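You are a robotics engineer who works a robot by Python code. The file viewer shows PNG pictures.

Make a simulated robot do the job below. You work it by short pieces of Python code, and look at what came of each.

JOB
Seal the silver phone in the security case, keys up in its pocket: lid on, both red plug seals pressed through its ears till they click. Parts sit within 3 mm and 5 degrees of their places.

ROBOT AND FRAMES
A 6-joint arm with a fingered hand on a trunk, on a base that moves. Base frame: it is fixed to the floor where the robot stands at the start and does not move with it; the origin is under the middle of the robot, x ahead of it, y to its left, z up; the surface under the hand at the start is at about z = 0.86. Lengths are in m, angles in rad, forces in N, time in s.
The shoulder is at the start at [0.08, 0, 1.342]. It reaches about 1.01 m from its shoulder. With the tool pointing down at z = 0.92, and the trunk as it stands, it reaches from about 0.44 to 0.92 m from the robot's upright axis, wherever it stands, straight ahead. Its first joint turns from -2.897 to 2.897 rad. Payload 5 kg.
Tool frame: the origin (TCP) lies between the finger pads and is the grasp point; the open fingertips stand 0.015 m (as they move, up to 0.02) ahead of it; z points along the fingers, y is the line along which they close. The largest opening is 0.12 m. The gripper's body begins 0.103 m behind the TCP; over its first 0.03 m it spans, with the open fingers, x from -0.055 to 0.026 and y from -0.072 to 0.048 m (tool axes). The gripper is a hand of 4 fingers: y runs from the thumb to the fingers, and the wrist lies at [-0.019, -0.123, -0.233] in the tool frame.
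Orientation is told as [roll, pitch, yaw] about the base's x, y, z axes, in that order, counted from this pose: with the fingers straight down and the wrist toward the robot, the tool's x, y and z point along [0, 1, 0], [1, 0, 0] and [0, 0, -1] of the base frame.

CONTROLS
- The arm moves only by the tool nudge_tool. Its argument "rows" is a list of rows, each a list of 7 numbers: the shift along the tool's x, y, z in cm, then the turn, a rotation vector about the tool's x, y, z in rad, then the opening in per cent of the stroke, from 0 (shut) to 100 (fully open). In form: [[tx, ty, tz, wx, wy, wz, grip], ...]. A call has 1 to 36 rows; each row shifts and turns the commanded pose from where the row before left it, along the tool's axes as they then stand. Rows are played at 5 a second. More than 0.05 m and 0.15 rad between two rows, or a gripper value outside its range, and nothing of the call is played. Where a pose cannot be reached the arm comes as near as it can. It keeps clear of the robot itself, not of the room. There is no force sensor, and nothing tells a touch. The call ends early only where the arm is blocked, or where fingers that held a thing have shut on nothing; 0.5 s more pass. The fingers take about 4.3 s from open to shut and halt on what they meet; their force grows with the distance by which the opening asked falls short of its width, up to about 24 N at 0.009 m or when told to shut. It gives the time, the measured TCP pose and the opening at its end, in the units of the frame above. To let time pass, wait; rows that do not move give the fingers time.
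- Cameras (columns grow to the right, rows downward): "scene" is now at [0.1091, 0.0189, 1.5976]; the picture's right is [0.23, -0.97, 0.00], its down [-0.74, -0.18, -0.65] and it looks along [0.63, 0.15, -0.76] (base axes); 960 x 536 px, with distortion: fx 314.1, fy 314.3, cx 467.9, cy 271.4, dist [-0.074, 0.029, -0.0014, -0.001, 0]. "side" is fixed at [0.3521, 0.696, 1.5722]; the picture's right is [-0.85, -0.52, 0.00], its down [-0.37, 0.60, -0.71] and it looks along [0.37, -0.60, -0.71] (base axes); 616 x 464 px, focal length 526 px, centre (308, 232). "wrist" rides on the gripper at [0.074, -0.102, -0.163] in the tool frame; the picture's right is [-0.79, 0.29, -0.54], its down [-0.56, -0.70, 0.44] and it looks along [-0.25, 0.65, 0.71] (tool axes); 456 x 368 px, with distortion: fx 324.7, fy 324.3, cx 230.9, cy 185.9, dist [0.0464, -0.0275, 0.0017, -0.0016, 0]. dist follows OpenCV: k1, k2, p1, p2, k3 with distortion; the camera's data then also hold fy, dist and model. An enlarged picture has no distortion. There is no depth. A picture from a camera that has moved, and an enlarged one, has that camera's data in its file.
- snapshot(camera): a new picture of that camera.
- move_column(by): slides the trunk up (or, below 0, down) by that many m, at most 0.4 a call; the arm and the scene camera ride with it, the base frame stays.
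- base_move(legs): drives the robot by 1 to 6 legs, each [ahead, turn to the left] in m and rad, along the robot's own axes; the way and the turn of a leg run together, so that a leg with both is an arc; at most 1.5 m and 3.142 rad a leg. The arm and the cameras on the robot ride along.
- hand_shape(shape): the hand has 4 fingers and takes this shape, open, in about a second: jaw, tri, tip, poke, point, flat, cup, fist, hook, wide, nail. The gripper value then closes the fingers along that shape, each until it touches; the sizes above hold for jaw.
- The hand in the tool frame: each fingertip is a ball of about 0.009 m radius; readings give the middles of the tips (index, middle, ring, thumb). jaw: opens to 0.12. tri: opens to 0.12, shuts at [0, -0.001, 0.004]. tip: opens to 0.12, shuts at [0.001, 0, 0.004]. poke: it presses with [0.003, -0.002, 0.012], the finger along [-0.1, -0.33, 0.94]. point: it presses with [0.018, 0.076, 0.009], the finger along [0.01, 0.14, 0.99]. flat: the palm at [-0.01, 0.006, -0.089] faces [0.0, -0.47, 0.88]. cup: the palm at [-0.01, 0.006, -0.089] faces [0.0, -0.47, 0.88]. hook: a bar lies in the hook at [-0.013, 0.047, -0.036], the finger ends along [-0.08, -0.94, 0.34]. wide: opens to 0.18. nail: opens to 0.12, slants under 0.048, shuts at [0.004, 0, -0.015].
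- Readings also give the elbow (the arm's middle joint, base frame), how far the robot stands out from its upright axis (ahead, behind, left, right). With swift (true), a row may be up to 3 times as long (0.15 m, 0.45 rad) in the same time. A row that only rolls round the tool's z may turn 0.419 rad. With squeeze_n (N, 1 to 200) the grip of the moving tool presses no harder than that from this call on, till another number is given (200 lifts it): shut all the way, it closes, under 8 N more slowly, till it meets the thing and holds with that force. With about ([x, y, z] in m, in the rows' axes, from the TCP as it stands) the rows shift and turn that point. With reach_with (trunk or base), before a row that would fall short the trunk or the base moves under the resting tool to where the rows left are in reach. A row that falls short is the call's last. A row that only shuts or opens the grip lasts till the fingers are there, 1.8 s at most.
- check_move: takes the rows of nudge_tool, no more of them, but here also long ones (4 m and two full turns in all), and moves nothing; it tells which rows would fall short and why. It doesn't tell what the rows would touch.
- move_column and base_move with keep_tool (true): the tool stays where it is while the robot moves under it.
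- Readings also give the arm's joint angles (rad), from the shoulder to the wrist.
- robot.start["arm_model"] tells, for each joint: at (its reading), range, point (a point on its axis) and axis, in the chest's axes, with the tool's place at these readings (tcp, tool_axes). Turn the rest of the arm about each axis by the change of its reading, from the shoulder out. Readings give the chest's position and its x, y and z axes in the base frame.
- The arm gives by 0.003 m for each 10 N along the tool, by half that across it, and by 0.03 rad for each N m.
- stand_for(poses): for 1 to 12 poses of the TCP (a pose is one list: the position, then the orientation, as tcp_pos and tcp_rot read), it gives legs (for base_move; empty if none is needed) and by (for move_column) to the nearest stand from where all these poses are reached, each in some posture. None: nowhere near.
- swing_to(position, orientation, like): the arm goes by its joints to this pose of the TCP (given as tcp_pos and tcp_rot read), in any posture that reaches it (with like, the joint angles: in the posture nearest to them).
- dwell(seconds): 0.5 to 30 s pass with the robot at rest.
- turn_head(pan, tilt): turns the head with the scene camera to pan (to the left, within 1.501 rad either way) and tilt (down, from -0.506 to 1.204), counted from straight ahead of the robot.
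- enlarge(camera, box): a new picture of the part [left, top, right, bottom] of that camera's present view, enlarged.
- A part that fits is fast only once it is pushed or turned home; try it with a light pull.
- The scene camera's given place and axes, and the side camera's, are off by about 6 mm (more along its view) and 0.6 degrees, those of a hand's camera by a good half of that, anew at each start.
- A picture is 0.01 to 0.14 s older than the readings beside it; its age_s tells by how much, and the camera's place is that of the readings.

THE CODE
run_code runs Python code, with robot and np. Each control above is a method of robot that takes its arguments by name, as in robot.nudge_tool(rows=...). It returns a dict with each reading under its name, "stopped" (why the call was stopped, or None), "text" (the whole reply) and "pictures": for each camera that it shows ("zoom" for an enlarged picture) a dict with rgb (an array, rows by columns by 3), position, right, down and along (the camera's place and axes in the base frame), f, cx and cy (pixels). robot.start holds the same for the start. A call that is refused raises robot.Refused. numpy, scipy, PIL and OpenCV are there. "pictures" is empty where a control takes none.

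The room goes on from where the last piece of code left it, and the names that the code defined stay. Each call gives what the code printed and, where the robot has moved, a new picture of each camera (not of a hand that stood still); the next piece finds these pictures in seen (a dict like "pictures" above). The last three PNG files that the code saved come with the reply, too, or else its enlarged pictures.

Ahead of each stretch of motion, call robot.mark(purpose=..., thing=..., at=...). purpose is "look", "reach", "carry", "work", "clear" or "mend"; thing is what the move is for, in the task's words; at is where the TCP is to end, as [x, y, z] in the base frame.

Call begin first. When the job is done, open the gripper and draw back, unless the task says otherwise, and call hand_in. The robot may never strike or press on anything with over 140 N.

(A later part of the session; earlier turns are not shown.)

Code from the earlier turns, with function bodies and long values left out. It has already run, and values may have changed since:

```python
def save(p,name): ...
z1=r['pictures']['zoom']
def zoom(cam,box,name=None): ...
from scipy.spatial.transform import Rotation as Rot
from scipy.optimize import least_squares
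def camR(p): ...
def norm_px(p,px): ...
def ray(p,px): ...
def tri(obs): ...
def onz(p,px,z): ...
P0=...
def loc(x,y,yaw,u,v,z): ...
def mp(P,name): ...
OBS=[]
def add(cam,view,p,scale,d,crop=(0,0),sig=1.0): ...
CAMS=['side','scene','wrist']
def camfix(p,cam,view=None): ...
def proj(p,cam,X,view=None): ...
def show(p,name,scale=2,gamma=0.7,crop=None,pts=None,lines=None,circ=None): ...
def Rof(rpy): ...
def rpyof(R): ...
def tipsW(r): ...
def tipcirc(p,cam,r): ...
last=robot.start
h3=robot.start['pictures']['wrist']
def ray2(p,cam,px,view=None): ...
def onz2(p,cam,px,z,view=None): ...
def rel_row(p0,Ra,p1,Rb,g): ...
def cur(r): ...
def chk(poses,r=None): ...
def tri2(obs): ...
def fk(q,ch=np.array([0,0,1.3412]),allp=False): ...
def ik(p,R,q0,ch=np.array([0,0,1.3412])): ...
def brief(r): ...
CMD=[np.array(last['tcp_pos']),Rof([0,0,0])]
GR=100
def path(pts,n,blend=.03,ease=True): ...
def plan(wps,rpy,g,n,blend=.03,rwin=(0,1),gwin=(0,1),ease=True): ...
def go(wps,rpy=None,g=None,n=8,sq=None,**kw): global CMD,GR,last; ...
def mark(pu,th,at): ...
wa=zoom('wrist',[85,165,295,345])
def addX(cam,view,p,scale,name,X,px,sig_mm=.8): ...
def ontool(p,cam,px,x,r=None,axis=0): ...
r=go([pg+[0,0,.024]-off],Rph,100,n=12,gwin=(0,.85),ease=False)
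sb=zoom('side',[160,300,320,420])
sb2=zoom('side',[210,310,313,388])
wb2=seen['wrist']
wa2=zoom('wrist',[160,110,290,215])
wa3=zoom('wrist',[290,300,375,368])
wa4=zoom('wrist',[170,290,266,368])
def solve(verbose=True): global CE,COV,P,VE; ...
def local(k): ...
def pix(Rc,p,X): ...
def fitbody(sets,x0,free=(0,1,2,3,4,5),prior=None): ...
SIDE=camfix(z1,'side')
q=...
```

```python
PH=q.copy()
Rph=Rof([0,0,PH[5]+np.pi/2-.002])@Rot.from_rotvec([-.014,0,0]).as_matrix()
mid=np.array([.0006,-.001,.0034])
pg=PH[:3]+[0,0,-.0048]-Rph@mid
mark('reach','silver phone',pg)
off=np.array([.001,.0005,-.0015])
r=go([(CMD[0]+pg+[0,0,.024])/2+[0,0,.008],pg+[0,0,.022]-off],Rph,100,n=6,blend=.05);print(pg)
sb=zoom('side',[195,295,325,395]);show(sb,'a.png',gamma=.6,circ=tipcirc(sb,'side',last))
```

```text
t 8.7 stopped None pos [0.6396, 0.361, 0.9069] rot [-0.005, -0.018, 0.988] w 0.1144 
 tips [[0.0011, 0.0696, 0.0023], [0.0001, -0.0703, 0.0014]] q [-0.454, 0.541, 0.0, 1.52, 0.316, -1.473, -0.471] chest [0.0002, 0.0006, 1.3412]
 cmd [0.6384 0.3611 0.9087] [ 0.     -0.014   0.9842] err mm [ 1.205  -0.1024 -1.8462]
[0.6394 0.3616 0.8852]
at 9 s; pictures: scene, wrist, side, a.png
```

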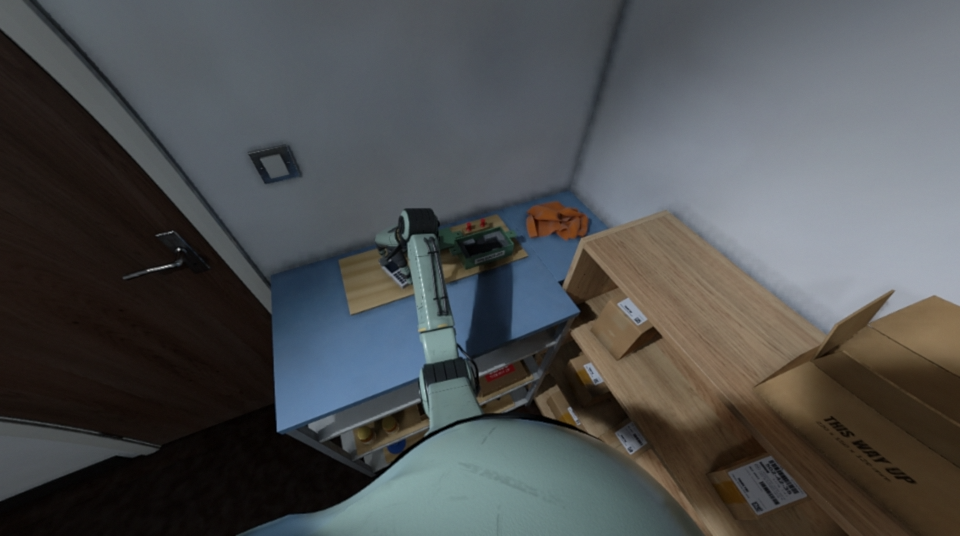

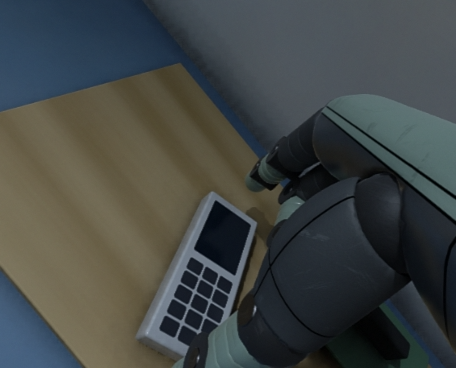

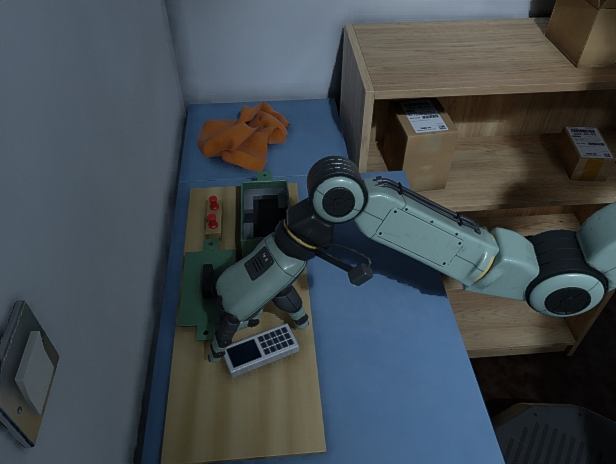

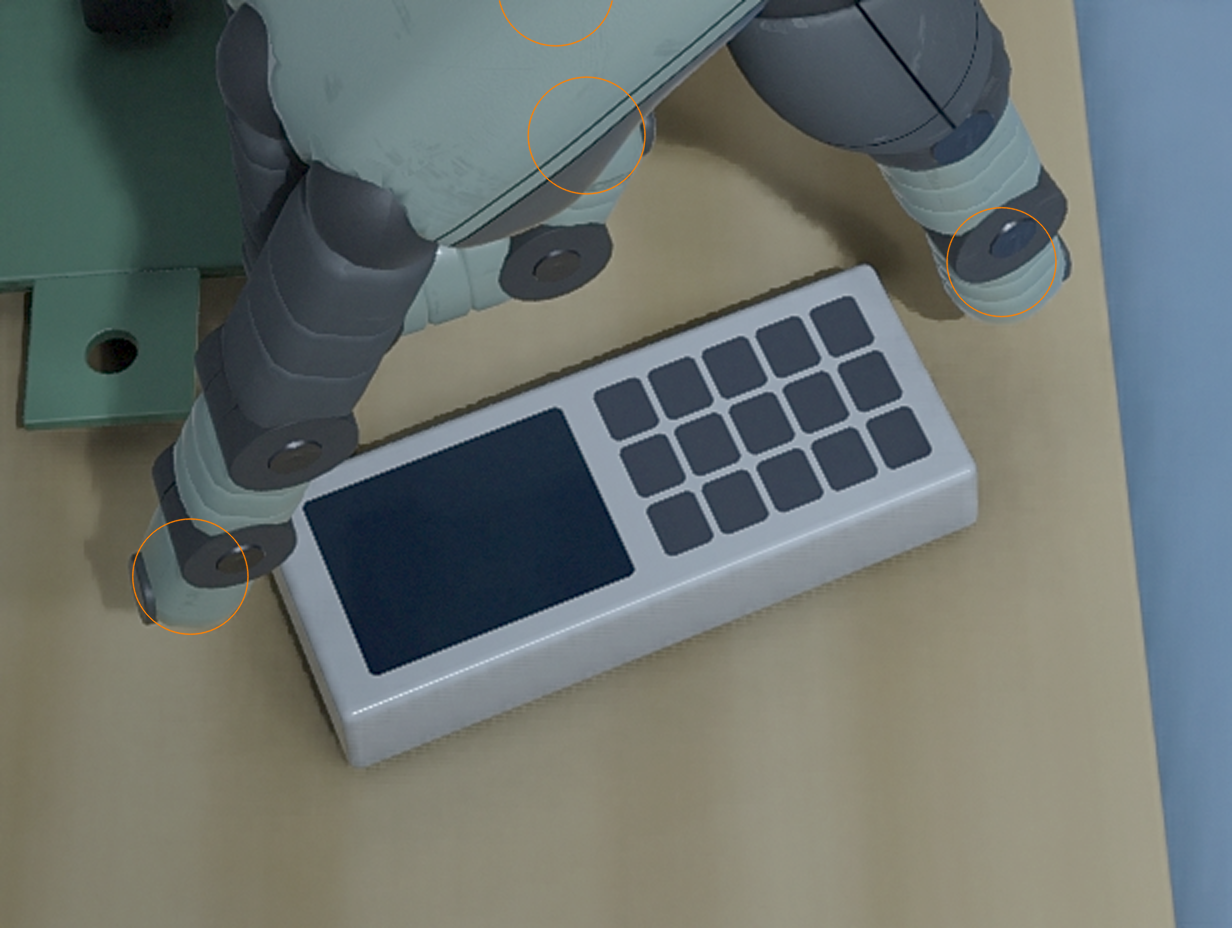

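```python
wa5=zoom('wrist',[115,160,300,368]);show(wa5,'a.png',scale=3,gamma=.6,circ=tipcirc(wa5,'wrist',last))
q=fitbody([(SIDE,sb,2,{'key.FR':(842,326),'key.NR':(899,437),'key.FL':(626,408),'key.NL':(680,523.5),'scr.NL':(373,678),'scr.NR':(637,572),'scr.FR':(560,405),'scr.FL':(302,503)})],PH,free=(0,1,5))
Rq=Rot.from_euler('xyz',q[3:]).as_matrix()
print((tipsW(last)[[0,3]]-q[:3])@Rq)
```

```text
fit [ 0.6383  0.3611  0.8866  0.      0.     -0.5853] sd [0.1248 0.1249 3.5527] res [-0.1 -0.1  0.2  0.1  0.   0.4  0.2  0.  -0.1 -0.4  0.2  0.1 -0.1 -0.3 -0.4  0.3]
[[-0.0001  0.0702  0.0192]
 [ 0.0012 -0.0697  0.0176]]
at 9 s; pictures: a.png
```

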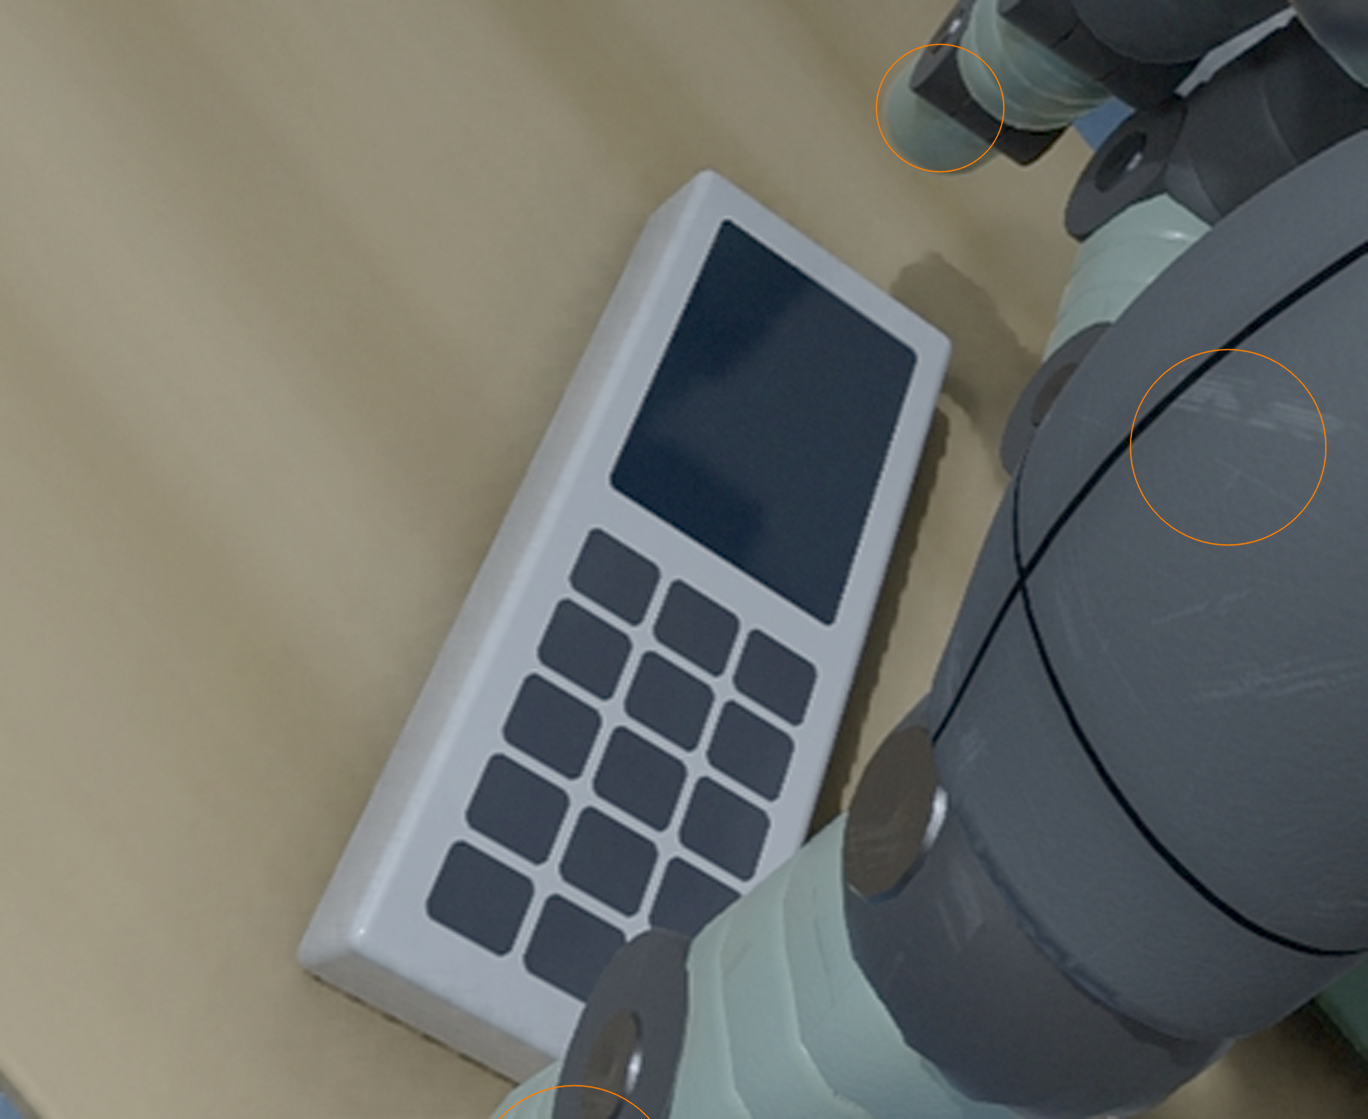

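```python
d5={'key.NL':(614.5,577),'key.FL':(774.5,677),'key.NR':(480,898),'scr.NL':(725,216),'scr.FL':(920,353),'scr.FR':(831,629),'scr.NR':(607,484)}
q2=fitbody([(camfix(wa5,'wrist'),wa5,3,d5)],q,free=(0,1,2,5))
t,R=cur(last);print(R.T@(wa5['position']-t),(R.T@camR(wa5)).T)
HE=[]
def regHE(p,r):
    t,R=cur(r);HE.append((R.T@(p['position']-t),R.T@camR(p)))
regHE(h3,robot.start);regHE(wa,dict(tcp_pos=[0.6403, 0.4428, 0.9436],tcp_rot=[0.0, -0.008, -0.545]));regHE(wa2,dict(tcp_pos=[0.6381, 0.4453, 0.9088],tcp_rot=[-0.001, -0.025, 1.029]));regHE(wa5,last)
print(np.array([h[0] for h in HE]))
def wristT():
    o=np.mean([h[0] for h in HE],0);R=Rot.from_matrix([h[1] for h in HE]).mean().as_matrix();e=CE['wrist']
    return R@Rot.from_rotvec(e[3:]).as_matrix(),o+R@e[:3]
def wristW(r):
    t,R=cur(r);A,o=wristT();return R@A,t+R@o
q3=fitbody([(wristW(last),wa5,3,d5)],q,free=(0,1,2,5))
r5=last
```

```text
fit [ 0.6377  0.3595  0.8874  0.      0.     -0.5861] sd [0.5438 0.2386 0.8344 4.2841] res [-0.  -0.4  0.4 -0.2 -0.2  0.  -0.2  0.2 -0.2  0.2  0.6  0.1 -0.2  0.2]
[ 0.0741 -0.1028 -0.1632] [[-0.7887  0.288  -0.5431]
 [-0.5604 -0.7     0.4427]
 [-0.2527  0.6535  0.7135]]
[[ 0.0724 -0.1012 -0.1601]
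 [ 0.0729 -0.1026 -0.1621]
 [ 0.072  -0.1016 -0.1625]
 [ 0.0741 -0.1028 -0.1632]]
fit [ 0.6389  0.3596  0.8859  0.      0.     -0.5866] sd [0.5426 0.2391 0.8352 4.2831] res [-0.1 -0.4  0.4 -0.2 -0.3 -0.  -0.3  0.3 -0.2  0.2  0.6  0.1 -0.3  0.2]
at 9 s; pictures: none, as the robot has not moved
```

```python
def grip(g,sq=None,n=1):
    global GR,last
    r=robot.nudge_tool(rows=[[0,0,0,0,0,0,g]]*n,**({'squeeze_n':sq} if sq else {}));GR=g;last=r;brief(r);return r
r=go([CMD[0]+[0,-.0004,-.022]],None,100,n=4)
r=grip(78,sq=12)
sb=zoom('side',[195,295,325,395]);show(sb,'a.png',gamma=.6,circ=tipcirc(sb,'side',last))
wa6=zoom('wrist',[115,160,300,368]);show(wa6,'b.png',scale=3,gamma=.6,circ=tipcirc(wa6,'wrist',last));regHE(wa6,last)
print((tipsW(last)[[0,3]]-q[:3])@Rq)
```

```text
t 9.9 stopped None pos [0.6401, 0.3619, 0.8852] rot [-0.005, -0.016, 0.988] w 0.1144 
 tips [[0.0011, 0.0696, 0.0023], [0.0001, -0.0703, 0.0014]] q [-0.454, 0.524, 0.0, 1.484, 0.318, -1.422, -0.489] chest [0.0003, 0.0006, 1.3412]
 cmd [0.6384 0.3607 0.8867] [ 0.     -0.014   0.9842] err mm [ 1.705   1.1976 -1.5462]
t 11.2 stopped None pos [0.6404, 0.3621, 0.8856] rot [-0.007, -0.019, 0.988] w 0.1054 
 tips [[0.0002, 0.0627, 0.0053], [0.0002, -0.0608, 0.0031]] q [-0.454, 0.522, 0.0, 1.484, 0.318, -1.421, -0.489] chest [0.0003, 0.0008, 1.3412]
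[[ 0.0009  0.0647 -0.0051]
 [ 0.0011 -0.0588 -0.0053]]
at 11 s; pictures: scene, wrist, side, a.png, b.png
```

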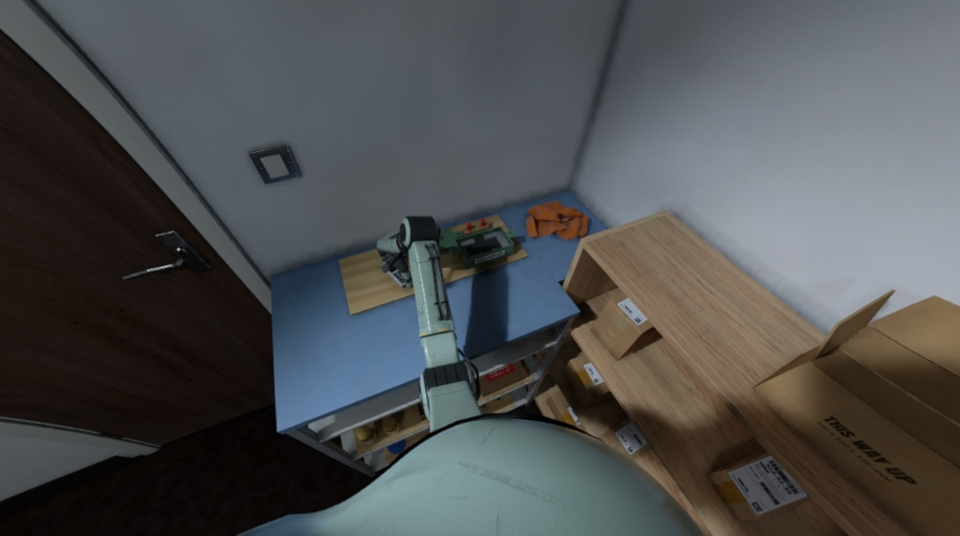

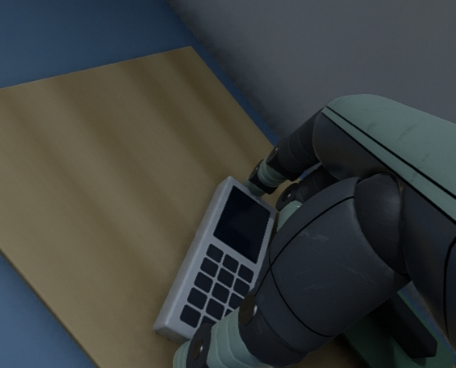

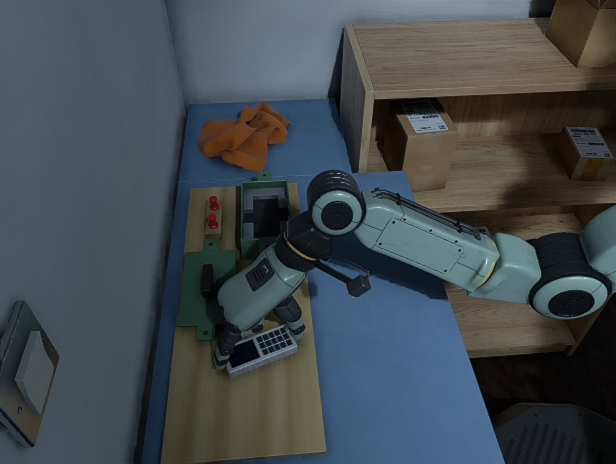

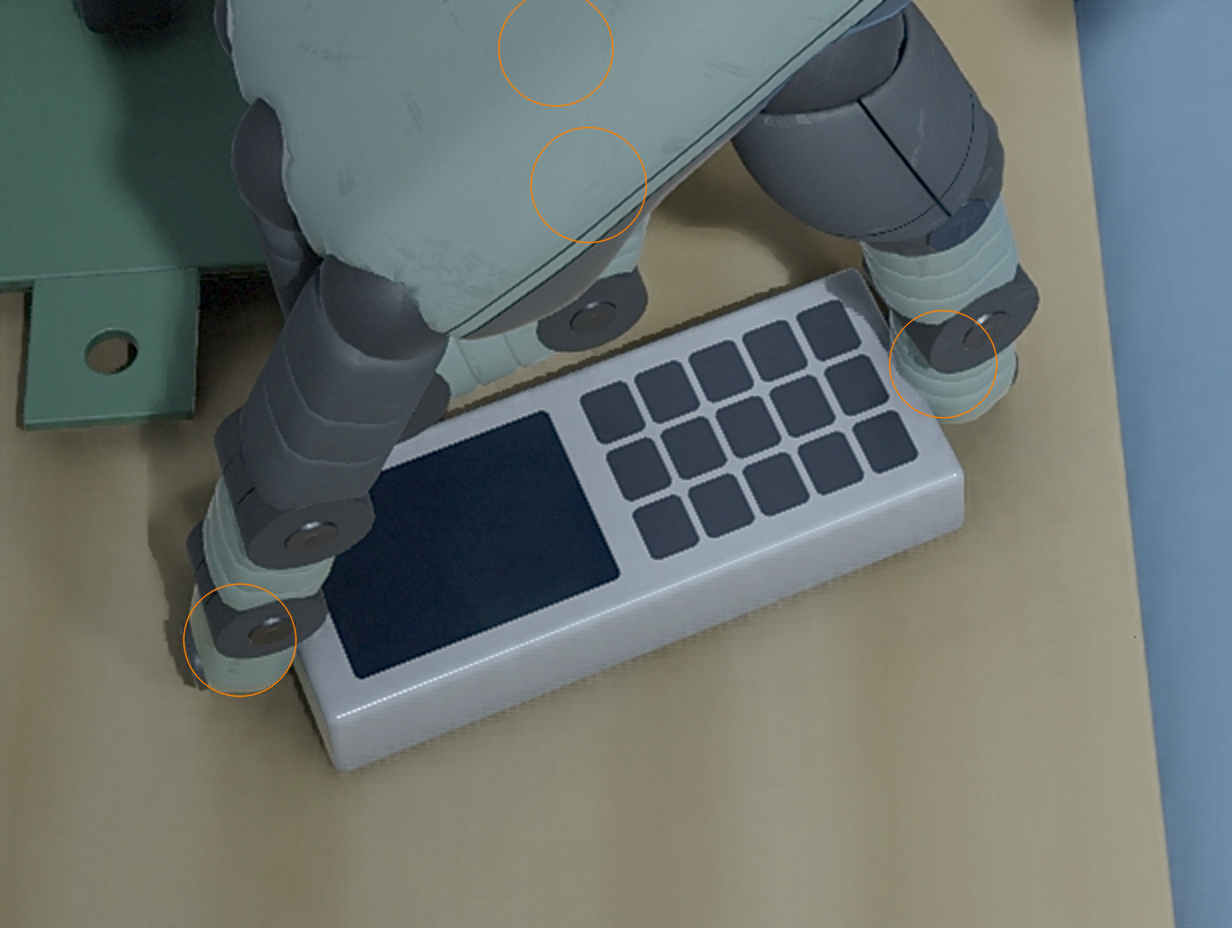

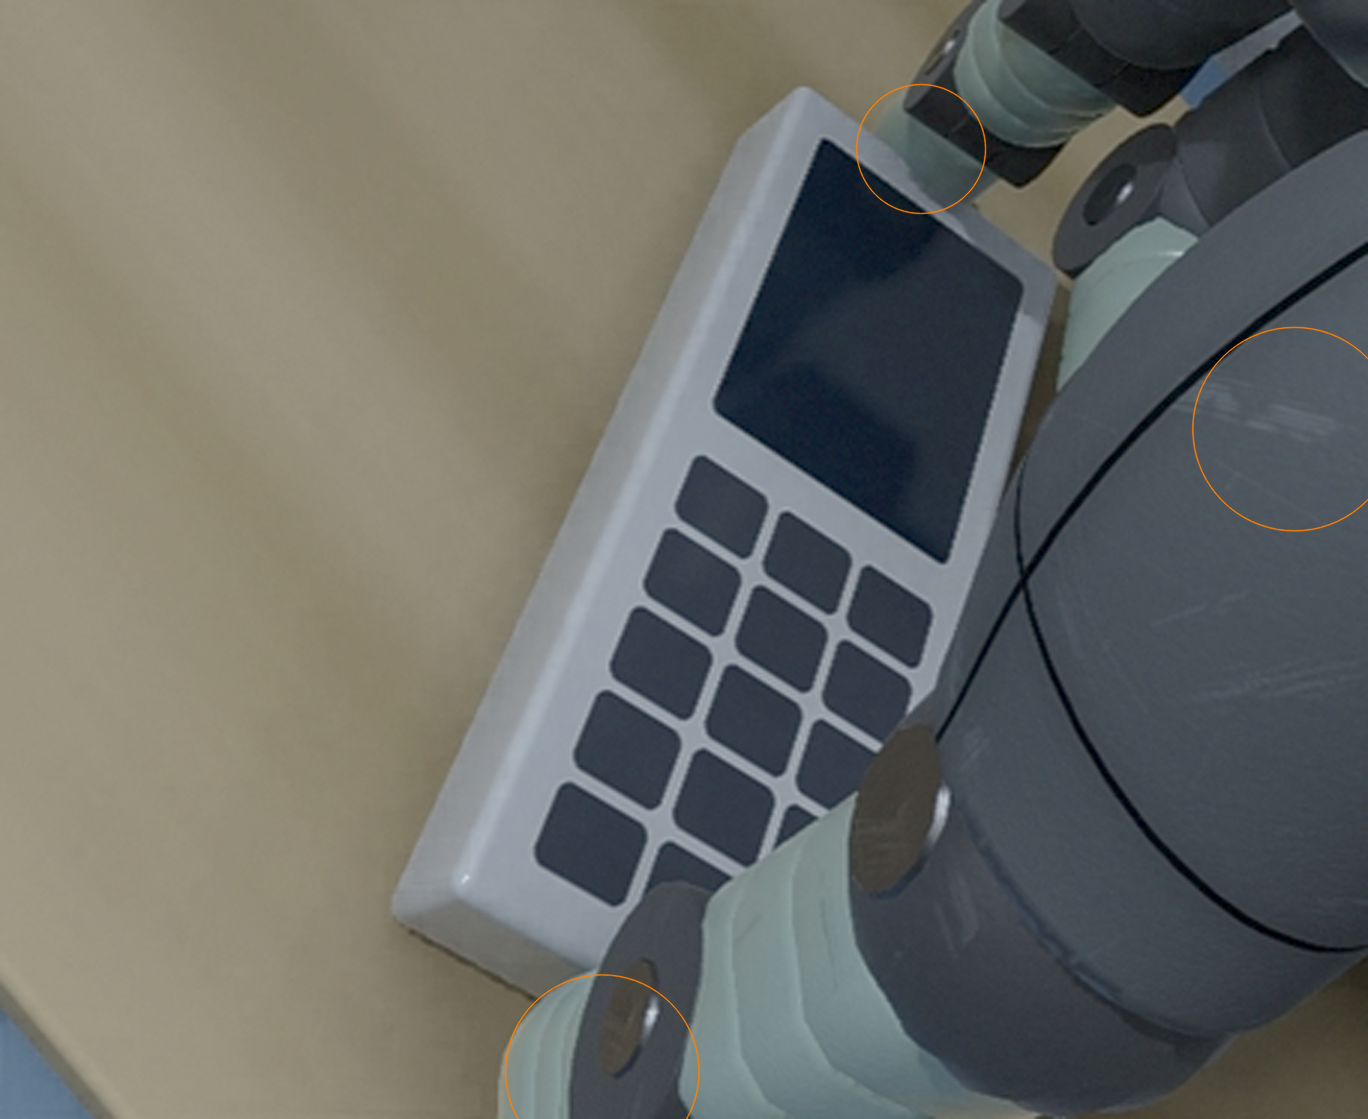

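```python
q=fitbody([(SIDE,sb,2,{'key.FR':(828,330),'key.NR':(885,441.5),'key.FL':(612,412),'key.NL':(666,527.5),'scr.NL':(358,682),'scr.NR':(623,577),'scr.FR':(546,408)})],PH,free=(0,1,5))
d6={'key.NL':(721,506.5),'key.FL':(890,616),'key.NR':(591,844),'scr.NL':(822,135),'scr.FL':(1026,287),'scr.FR':(947,568),'scr.NR':(711,409)}
q3=fitbody([(wristW(last),wa6,3,d6)],q,free=(0,1,2,5))
r6=last
dyaw=(P['cyaw']-np.pi)-q[5]
Rz=Rot.from_euler('z',dyaw).as_matrix()
Rcase=Rz@CMD[1]
seat=np.array([P['cx'],P['cy'],P['z0']+P['pz']-P['zb']])
pseat=seat+Rz@(np.array(last['tcp_pos'])-(q[:3]+q3[:3])/2)
print(dyaw,pseat,rpyof(Rcase))
off=np.array([.0013,.0006,-.0015])
wps=[CMD[0]+[0,0,.08],pseat+[0,0,.062]-off,pseat+[0,0,.04]-off]
kw=dict(n=26,blend=.05,rwin=(.05,.93))
rows,_,_=plan(wps,Rcase,78,**kw);print(np.abs(np.array(rows)).max(0))
c=robot.check_move(rows=rows);print(c['text'])
if 'fall short' not in c['text'].split('\n')[0] or 'no row' in c['text']:
    mark('carry','silver phone',pseat+[0,0,.007])
    r=go(wps,Rcase,78,**kw)
    sb=zoom('side',[205,150,335,260]);show(sb,'a.png',gamma=.6)
    wa7=zoom('wrist',[115,160,300,368]);show(wa7,'b.png',scale=3,gamma=.6);regHE(wa7,last)
    sc7=zoom('scene',[440,205,540,275]);show(sc7,'c.png',scale=2,gamma=.6,crop=(130,0,830,520))
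```

```text
fit [ 0.6399  0.363   0.8866  0.      0.     -0.5854] sd [0.1339 0.1355 4.1265] res [ 0.  -0.2  0.2 -0.1 -0.   0.5  0.   0.1 -0.1 -0.2 -0.  -0.3 -0.2  0.2]
fit [ 0.6411  0.3619  0.887   0.      0.     -0.5904] sd [0.5359 0.234  0.717  4.0495] res [ 0.1 -0.3  0.2  0.1 -0.2 -0.1  0.2  0.4 -0.2 -0.7  0.1  0.2 -0.2  0.3]
-1.9272372546542949 [0.7852 0.1306 0.9071] [-0.     -0.014  -0.9431]
[ 1.9906  1.5925  1.4491  0.      0.0018  0.132  78.    ]
every row is in reach
fingertips at the last pose, as now bent (base frame): [[0.822, 0.079, 0.943], [0.772, 0.128, 1.01], [0.753, 0.118, 1.019], [0.749, 0.18, 0.943]]
t 16.7 stopped None pos [0.7859, 0.1299, 0.9483] rot [0.003, -0.014, -0.937] w 0.1054 
 tips [[0.0002, 0.0627, 0.0053], [0.0002, -0.0608, 0.0031]] q [-0.346, 0.815, 0.0, 1.133, -0.634, -1.696, 1.121] chest [0.0005, 0.0005, 1.3412]
 cmd [0.7839 0.13   0.9486] [-0.     -0.014  -0.9431] err mm [ 1.9987 -0.1342 -0.3253]
at 17 s; pictures: scene, wrist, side, a.png, b.png, c.png
```

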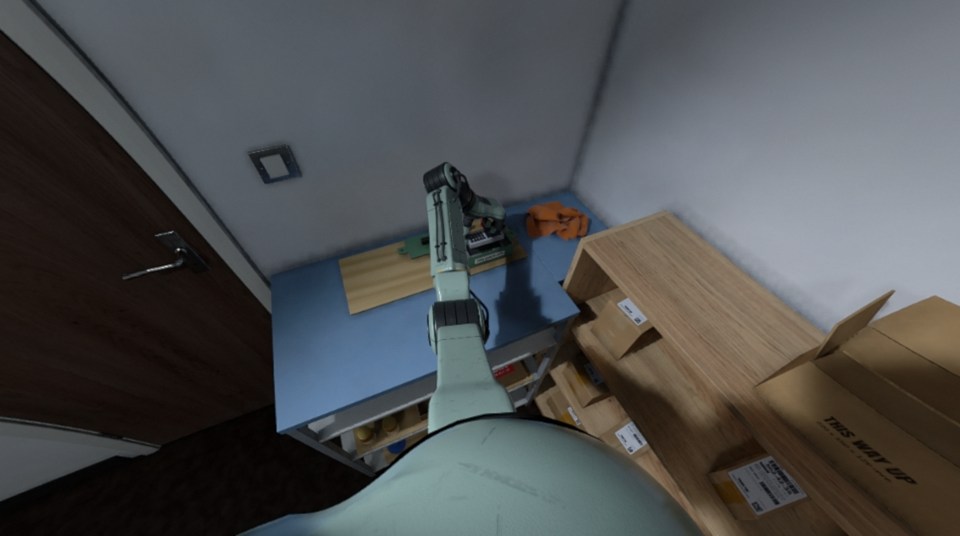

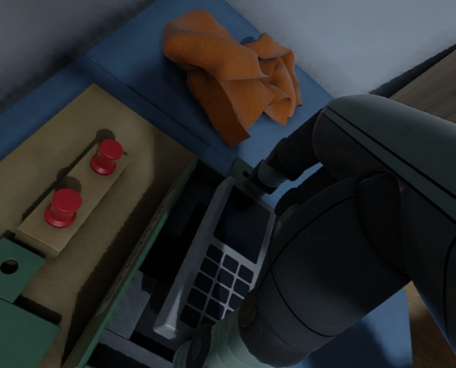

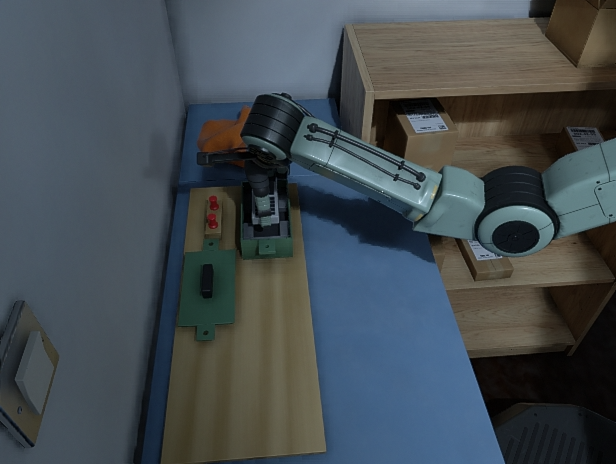

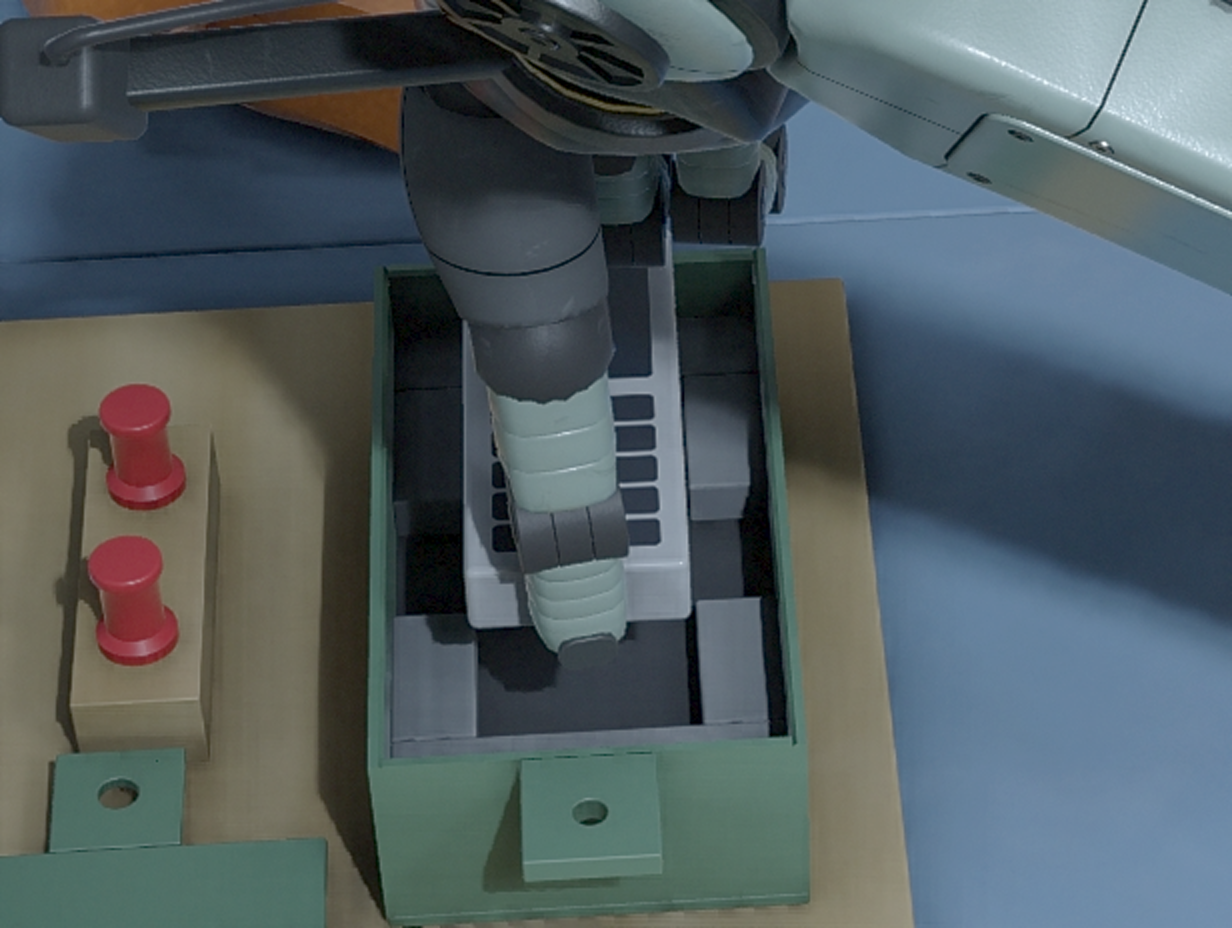

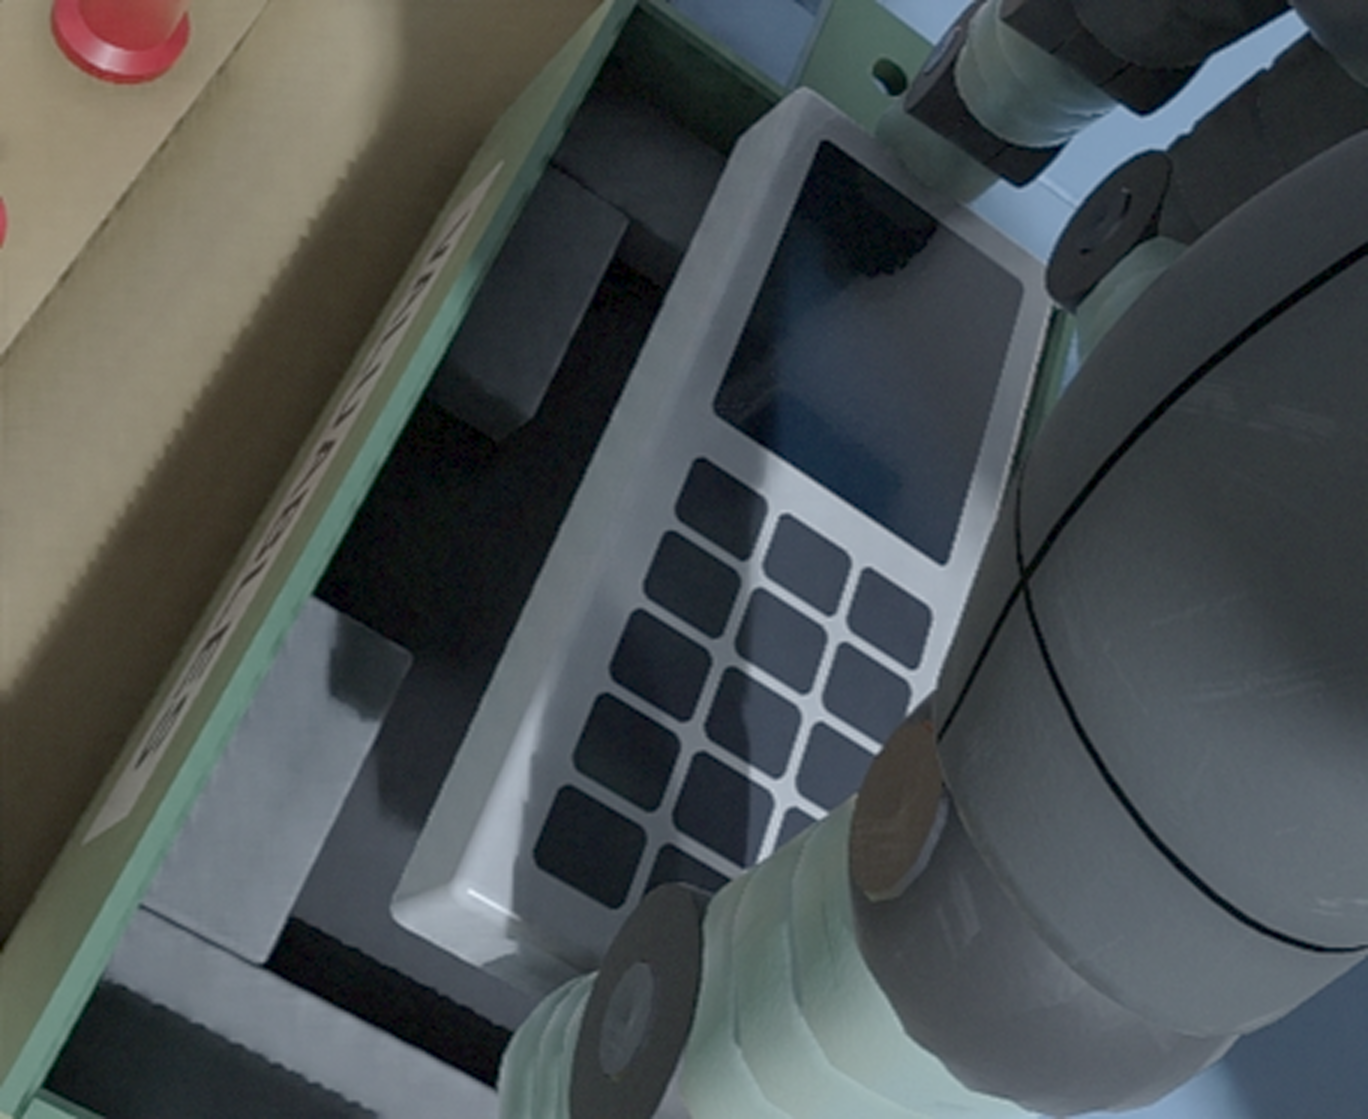

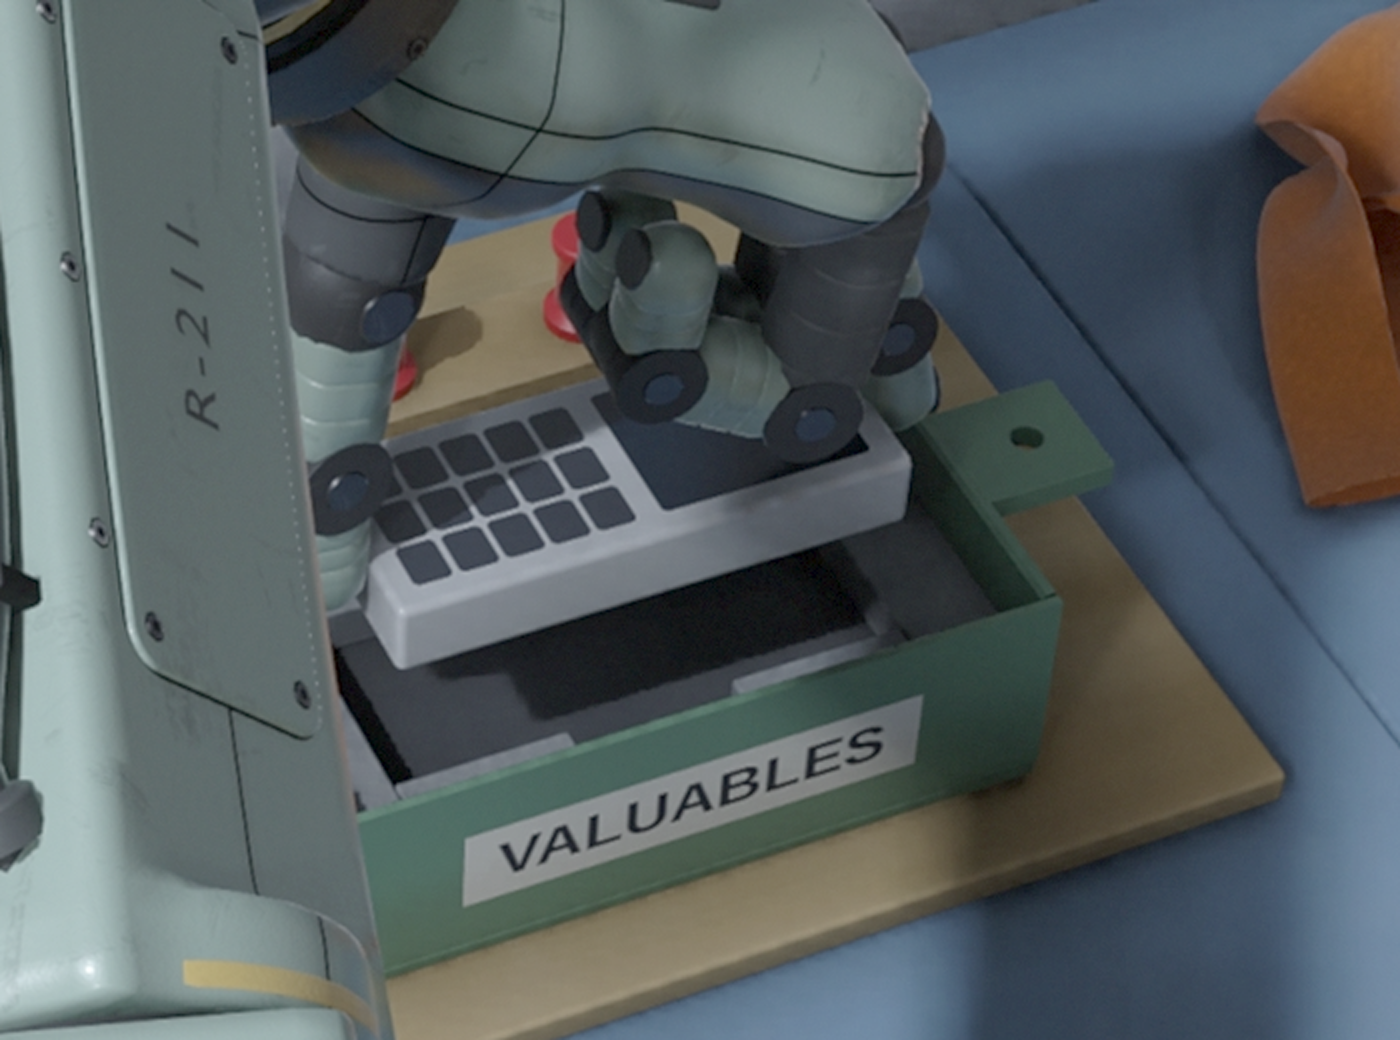

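```python
wa8=zoom('wrist',[0,75,215,290]);show(wa8,'a.png',scale=3,gamma=.6)
wa9=zoom('wrist',[15,130,145,260]);show(wa9,'b.png',scale=3,gamma=.6)
r7=last
```

```text
at 17 s; pictures: a.png, b.png
```

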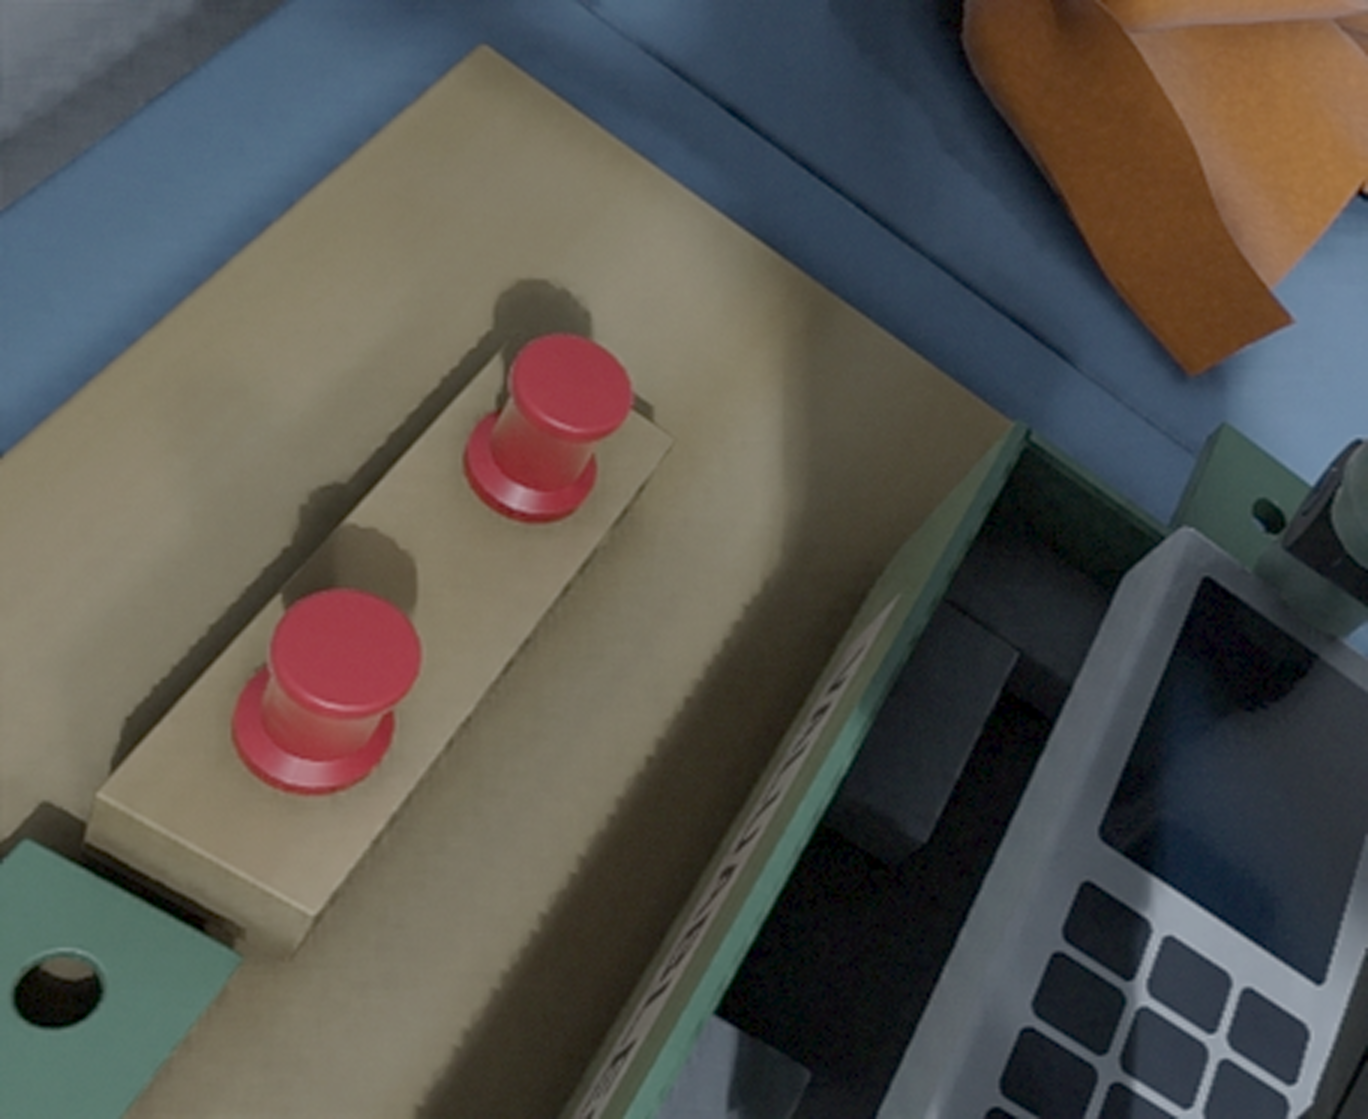

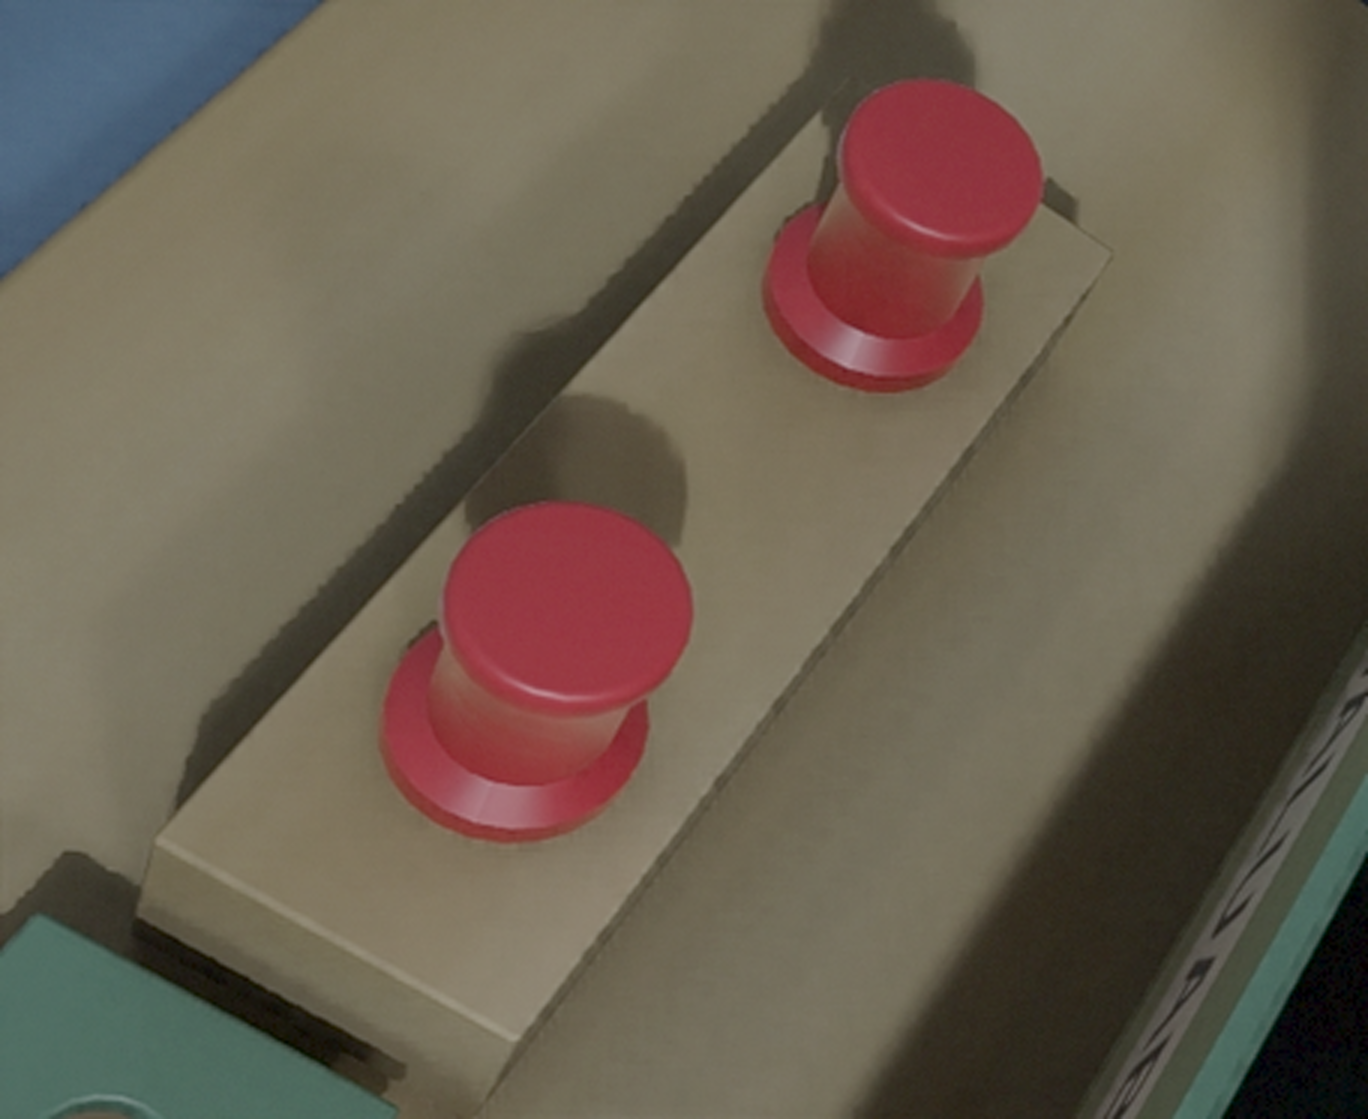

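```python
add('wrist',7,wa8,3,{'brd.FR':(482,44),'seal.R':(572,384),'seal.L':(346,648),'blk.FL':(96,794),'blk.NL':(314,916),'blk.NR':(674,438),'lhole.R':(59,988),'lear.FR':(24,839),'lear.NR':(241,958),'top.FR':(1016,419),'ear.FR':(1224,422),'hole.R':(1269,516)},sig=.7)
add('wrist',7,wa7,3,{'pk.FR':(628,219),'gap.FR':(535,411),'gap.FL':(413,657),'pk.FL':(262,966),'hole.R':(889,77)},sig=.8)
add('scene',8,sc7,2,{'hole.R':(1026.5,437),'ear.FR':(1049,381),'ear.NR':(1113,464),'top.NR':(1062,597),'brd.NR':(1283,775),'gap.NL':(568,733),'gap.NR':(733,682)},crop=(130,0))
solve();SIDE=camfix(z1,'side')
def sh(d,c):return {k:(v[0]+c[0],v[1]+c[1]) for k,v in d.items()}
d7={'key.NL':(721,508),'key.FL':(889,618),'key.NR':(590,847),'scr.NL':(822,137),'scr.FR':(946,569),'scr.NR':(710,411),'scr.FL':(1025,288)}
ds=sh({'key.FL':(607,507),'key.NL':(555,428),'key.FR':(424,562),'scr.FR':(663,512),'scr.FL':(871,450),'scr.NR':(591,397)},(260,0))
dsd={'scr.FR':(653,377),'ph.FR':(691,561),'ph.NR':(464,574),'phb.FR':(693,618),'phb.NR':(468,631)}
x0=[P['cx'],P['cy'],.95,0,0,P['cyaw']-np.pi]
S=[(camfix(wa7,'wrist',7),wa7,3,d7),(camfix(sc7,'scene',8),sc7,2,ds),(SIDE,sb,2,dsd)]
qq=fitbody(S,x0)
Rc=Rot.from_euler('z',P['cyaw']).as_matrix()
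print('in case frame',(qq[:3]-[P['cx'],P['cy'],P['z0']+P['pz']-P['zb']])@Rc,qq[5]-x0[5])
print('tips',(tipsW(last)[[0,3]]-[P['cx'],P['cy'],P['zf']])@Rc)
```

```text
rms 0.6008671364649121
cx=0.7858(0.7)  cy=0.1305(0.6)  cyaw=0.6300(1.9)  zb=0.8701(0.8)  zt=0.9194(0.7)  W=0.0446(0.1)  L=0.0798(0.2)  E=0.0959(0.2)  ew=0.0138(0.1)  eL=0.1085(0.3)  ze=0.9189(0.7)  zf=0.9017(0.7)  z0=0.8918(0.8)  pw=0.0242(0.1)  pl=0.0558(0.2)  g=0.0183(0.1)  wi=0.0415(0.3)  li=0.0766(0.3)  lx=0.7853(0.6)  ly=0.3043(0.5)  lyaw=0.6342(1.9)  lz=0.8792(0.8)  lW=0.0447(0.1)  lL=0.0794(0.2)  lew=0.0139(0.1)  leL=0.1085(0.2)  hz=0.9007(1.0)  hw=0.0073(0.4)  hl=0.0290(0.4)  bx=0.8756(0.7)  by=0.1747(0.6)  byaw=0.6353(2.5)  bz=0.8893(0.8)  bw=0.0137(0.1)  bl=0.0446(0.1)  sd=0.0249(0.1)  sz=0.9130(0.8)  px=0.6373(0.5)  py=0.4441(0.5)  pyaw=-0.5443(2.6)  pz=0.8866(0.8)  phw=0.0224(0.2)  phl=0.0545(0.3)  sw=0.0174(0.1)  s0=0.0482(0.3)  s1=0.0033(0.3)  kw=0.0120(0.1)  k0=-0.0063(0.3)  k1=-0.0451(0.3)  ox=0.7298(0.6)  oy=0.2784(0.5)  oyaw=0.6364(2.0)  ow=0.1095(0.3)  ol=0.2782(0.6)
{'side': array([-0.    , -0.0012, -0.0036, -0.006 ,  0.0034, -0.0027]), 'scene': array([-0.0052,  0.0034, -0.0007, -0.0048,  0.004 ,  0.0033]), 'wrist': array([-0.001 , -0.0009,  0.0005,  0.003 , -0.0002, -0.0039])}
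{1: array([ 0.0005, -0.0001, -0.0013,  0.0003, -0.0006,  0.0001]), 2: array([-0.0003,  0.0001, -0.    , -0.0002,  0.0002, -0.0002]), 3: array([ 0.0001,  0.0004,  0.0005,  0.0002,  0.0006, -0.0005]), 6: array([-0.0013, -0.0008, -0.    ,  0.0004, -0.0003, -0.0005]), 7: array([ 0.0003,  0.0002,  0.0006, -0.0004,  0.0002,  0.0003]), 8: array([-0.    ,  0.0001, -0.    , -0.    ,  0.0001,  0.0004])}
side 0 top.FL [0.8457 2.5158]
wrist 1 gapb.NR [ 0.2454 -2.6335]
wrist 3 t1 [-0.8697 -0.5377]
wrist 1 t2 [0.1754 1.4521]
side 0 t3 [ 1.3759 -0.178 ]
side 0 t4 [-0.1576  0.0117]
side 0 t5 [ 0.3076 -0.102 ]
side 0 t6 [ 0.4588 -0.9029]
scene 2 t7 [-0.6342 -0.4567]
scene 2 t8 [0.0881 0.1288]
wrist 6 t9 [-0.7546 -0.9805]
side 0 t10 [0.397 0.53 ]
side 0 t11 [-0.3231 -0.1471]
wrist 7 gap.FR [-1.84    2.6355]
fit [ 0.7858  0.1304  0.9482 -0.0022  0.0095 -2.5139] sd [0.1151 0.1264 0.177  4.8946 9.4385 3.2947] res [ 0.  -0.4  0.4 -0.4  0.1 -0.7  0.1 -0.2  0.3 -0.  -0.  -0.   0.1 -1.1 -0.4  0.4  0.1  0.3 -0.7  0.1  0.   0.3 -0.3  0.5 -1.5  0.6  0.3  0.1 -0.7  0.2  0.8
 -0.5 -0.7  0.3  1.  -0.4]
in case frame [-0.0001 -0.0001  0.04  ] -0.002313933668056656
tips [[ 0.0002 -0.0633  0.0422]
 [-0.0003  0.0602  0.0427]]
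at 17 s; pictures: none, as the robot has not moved
```

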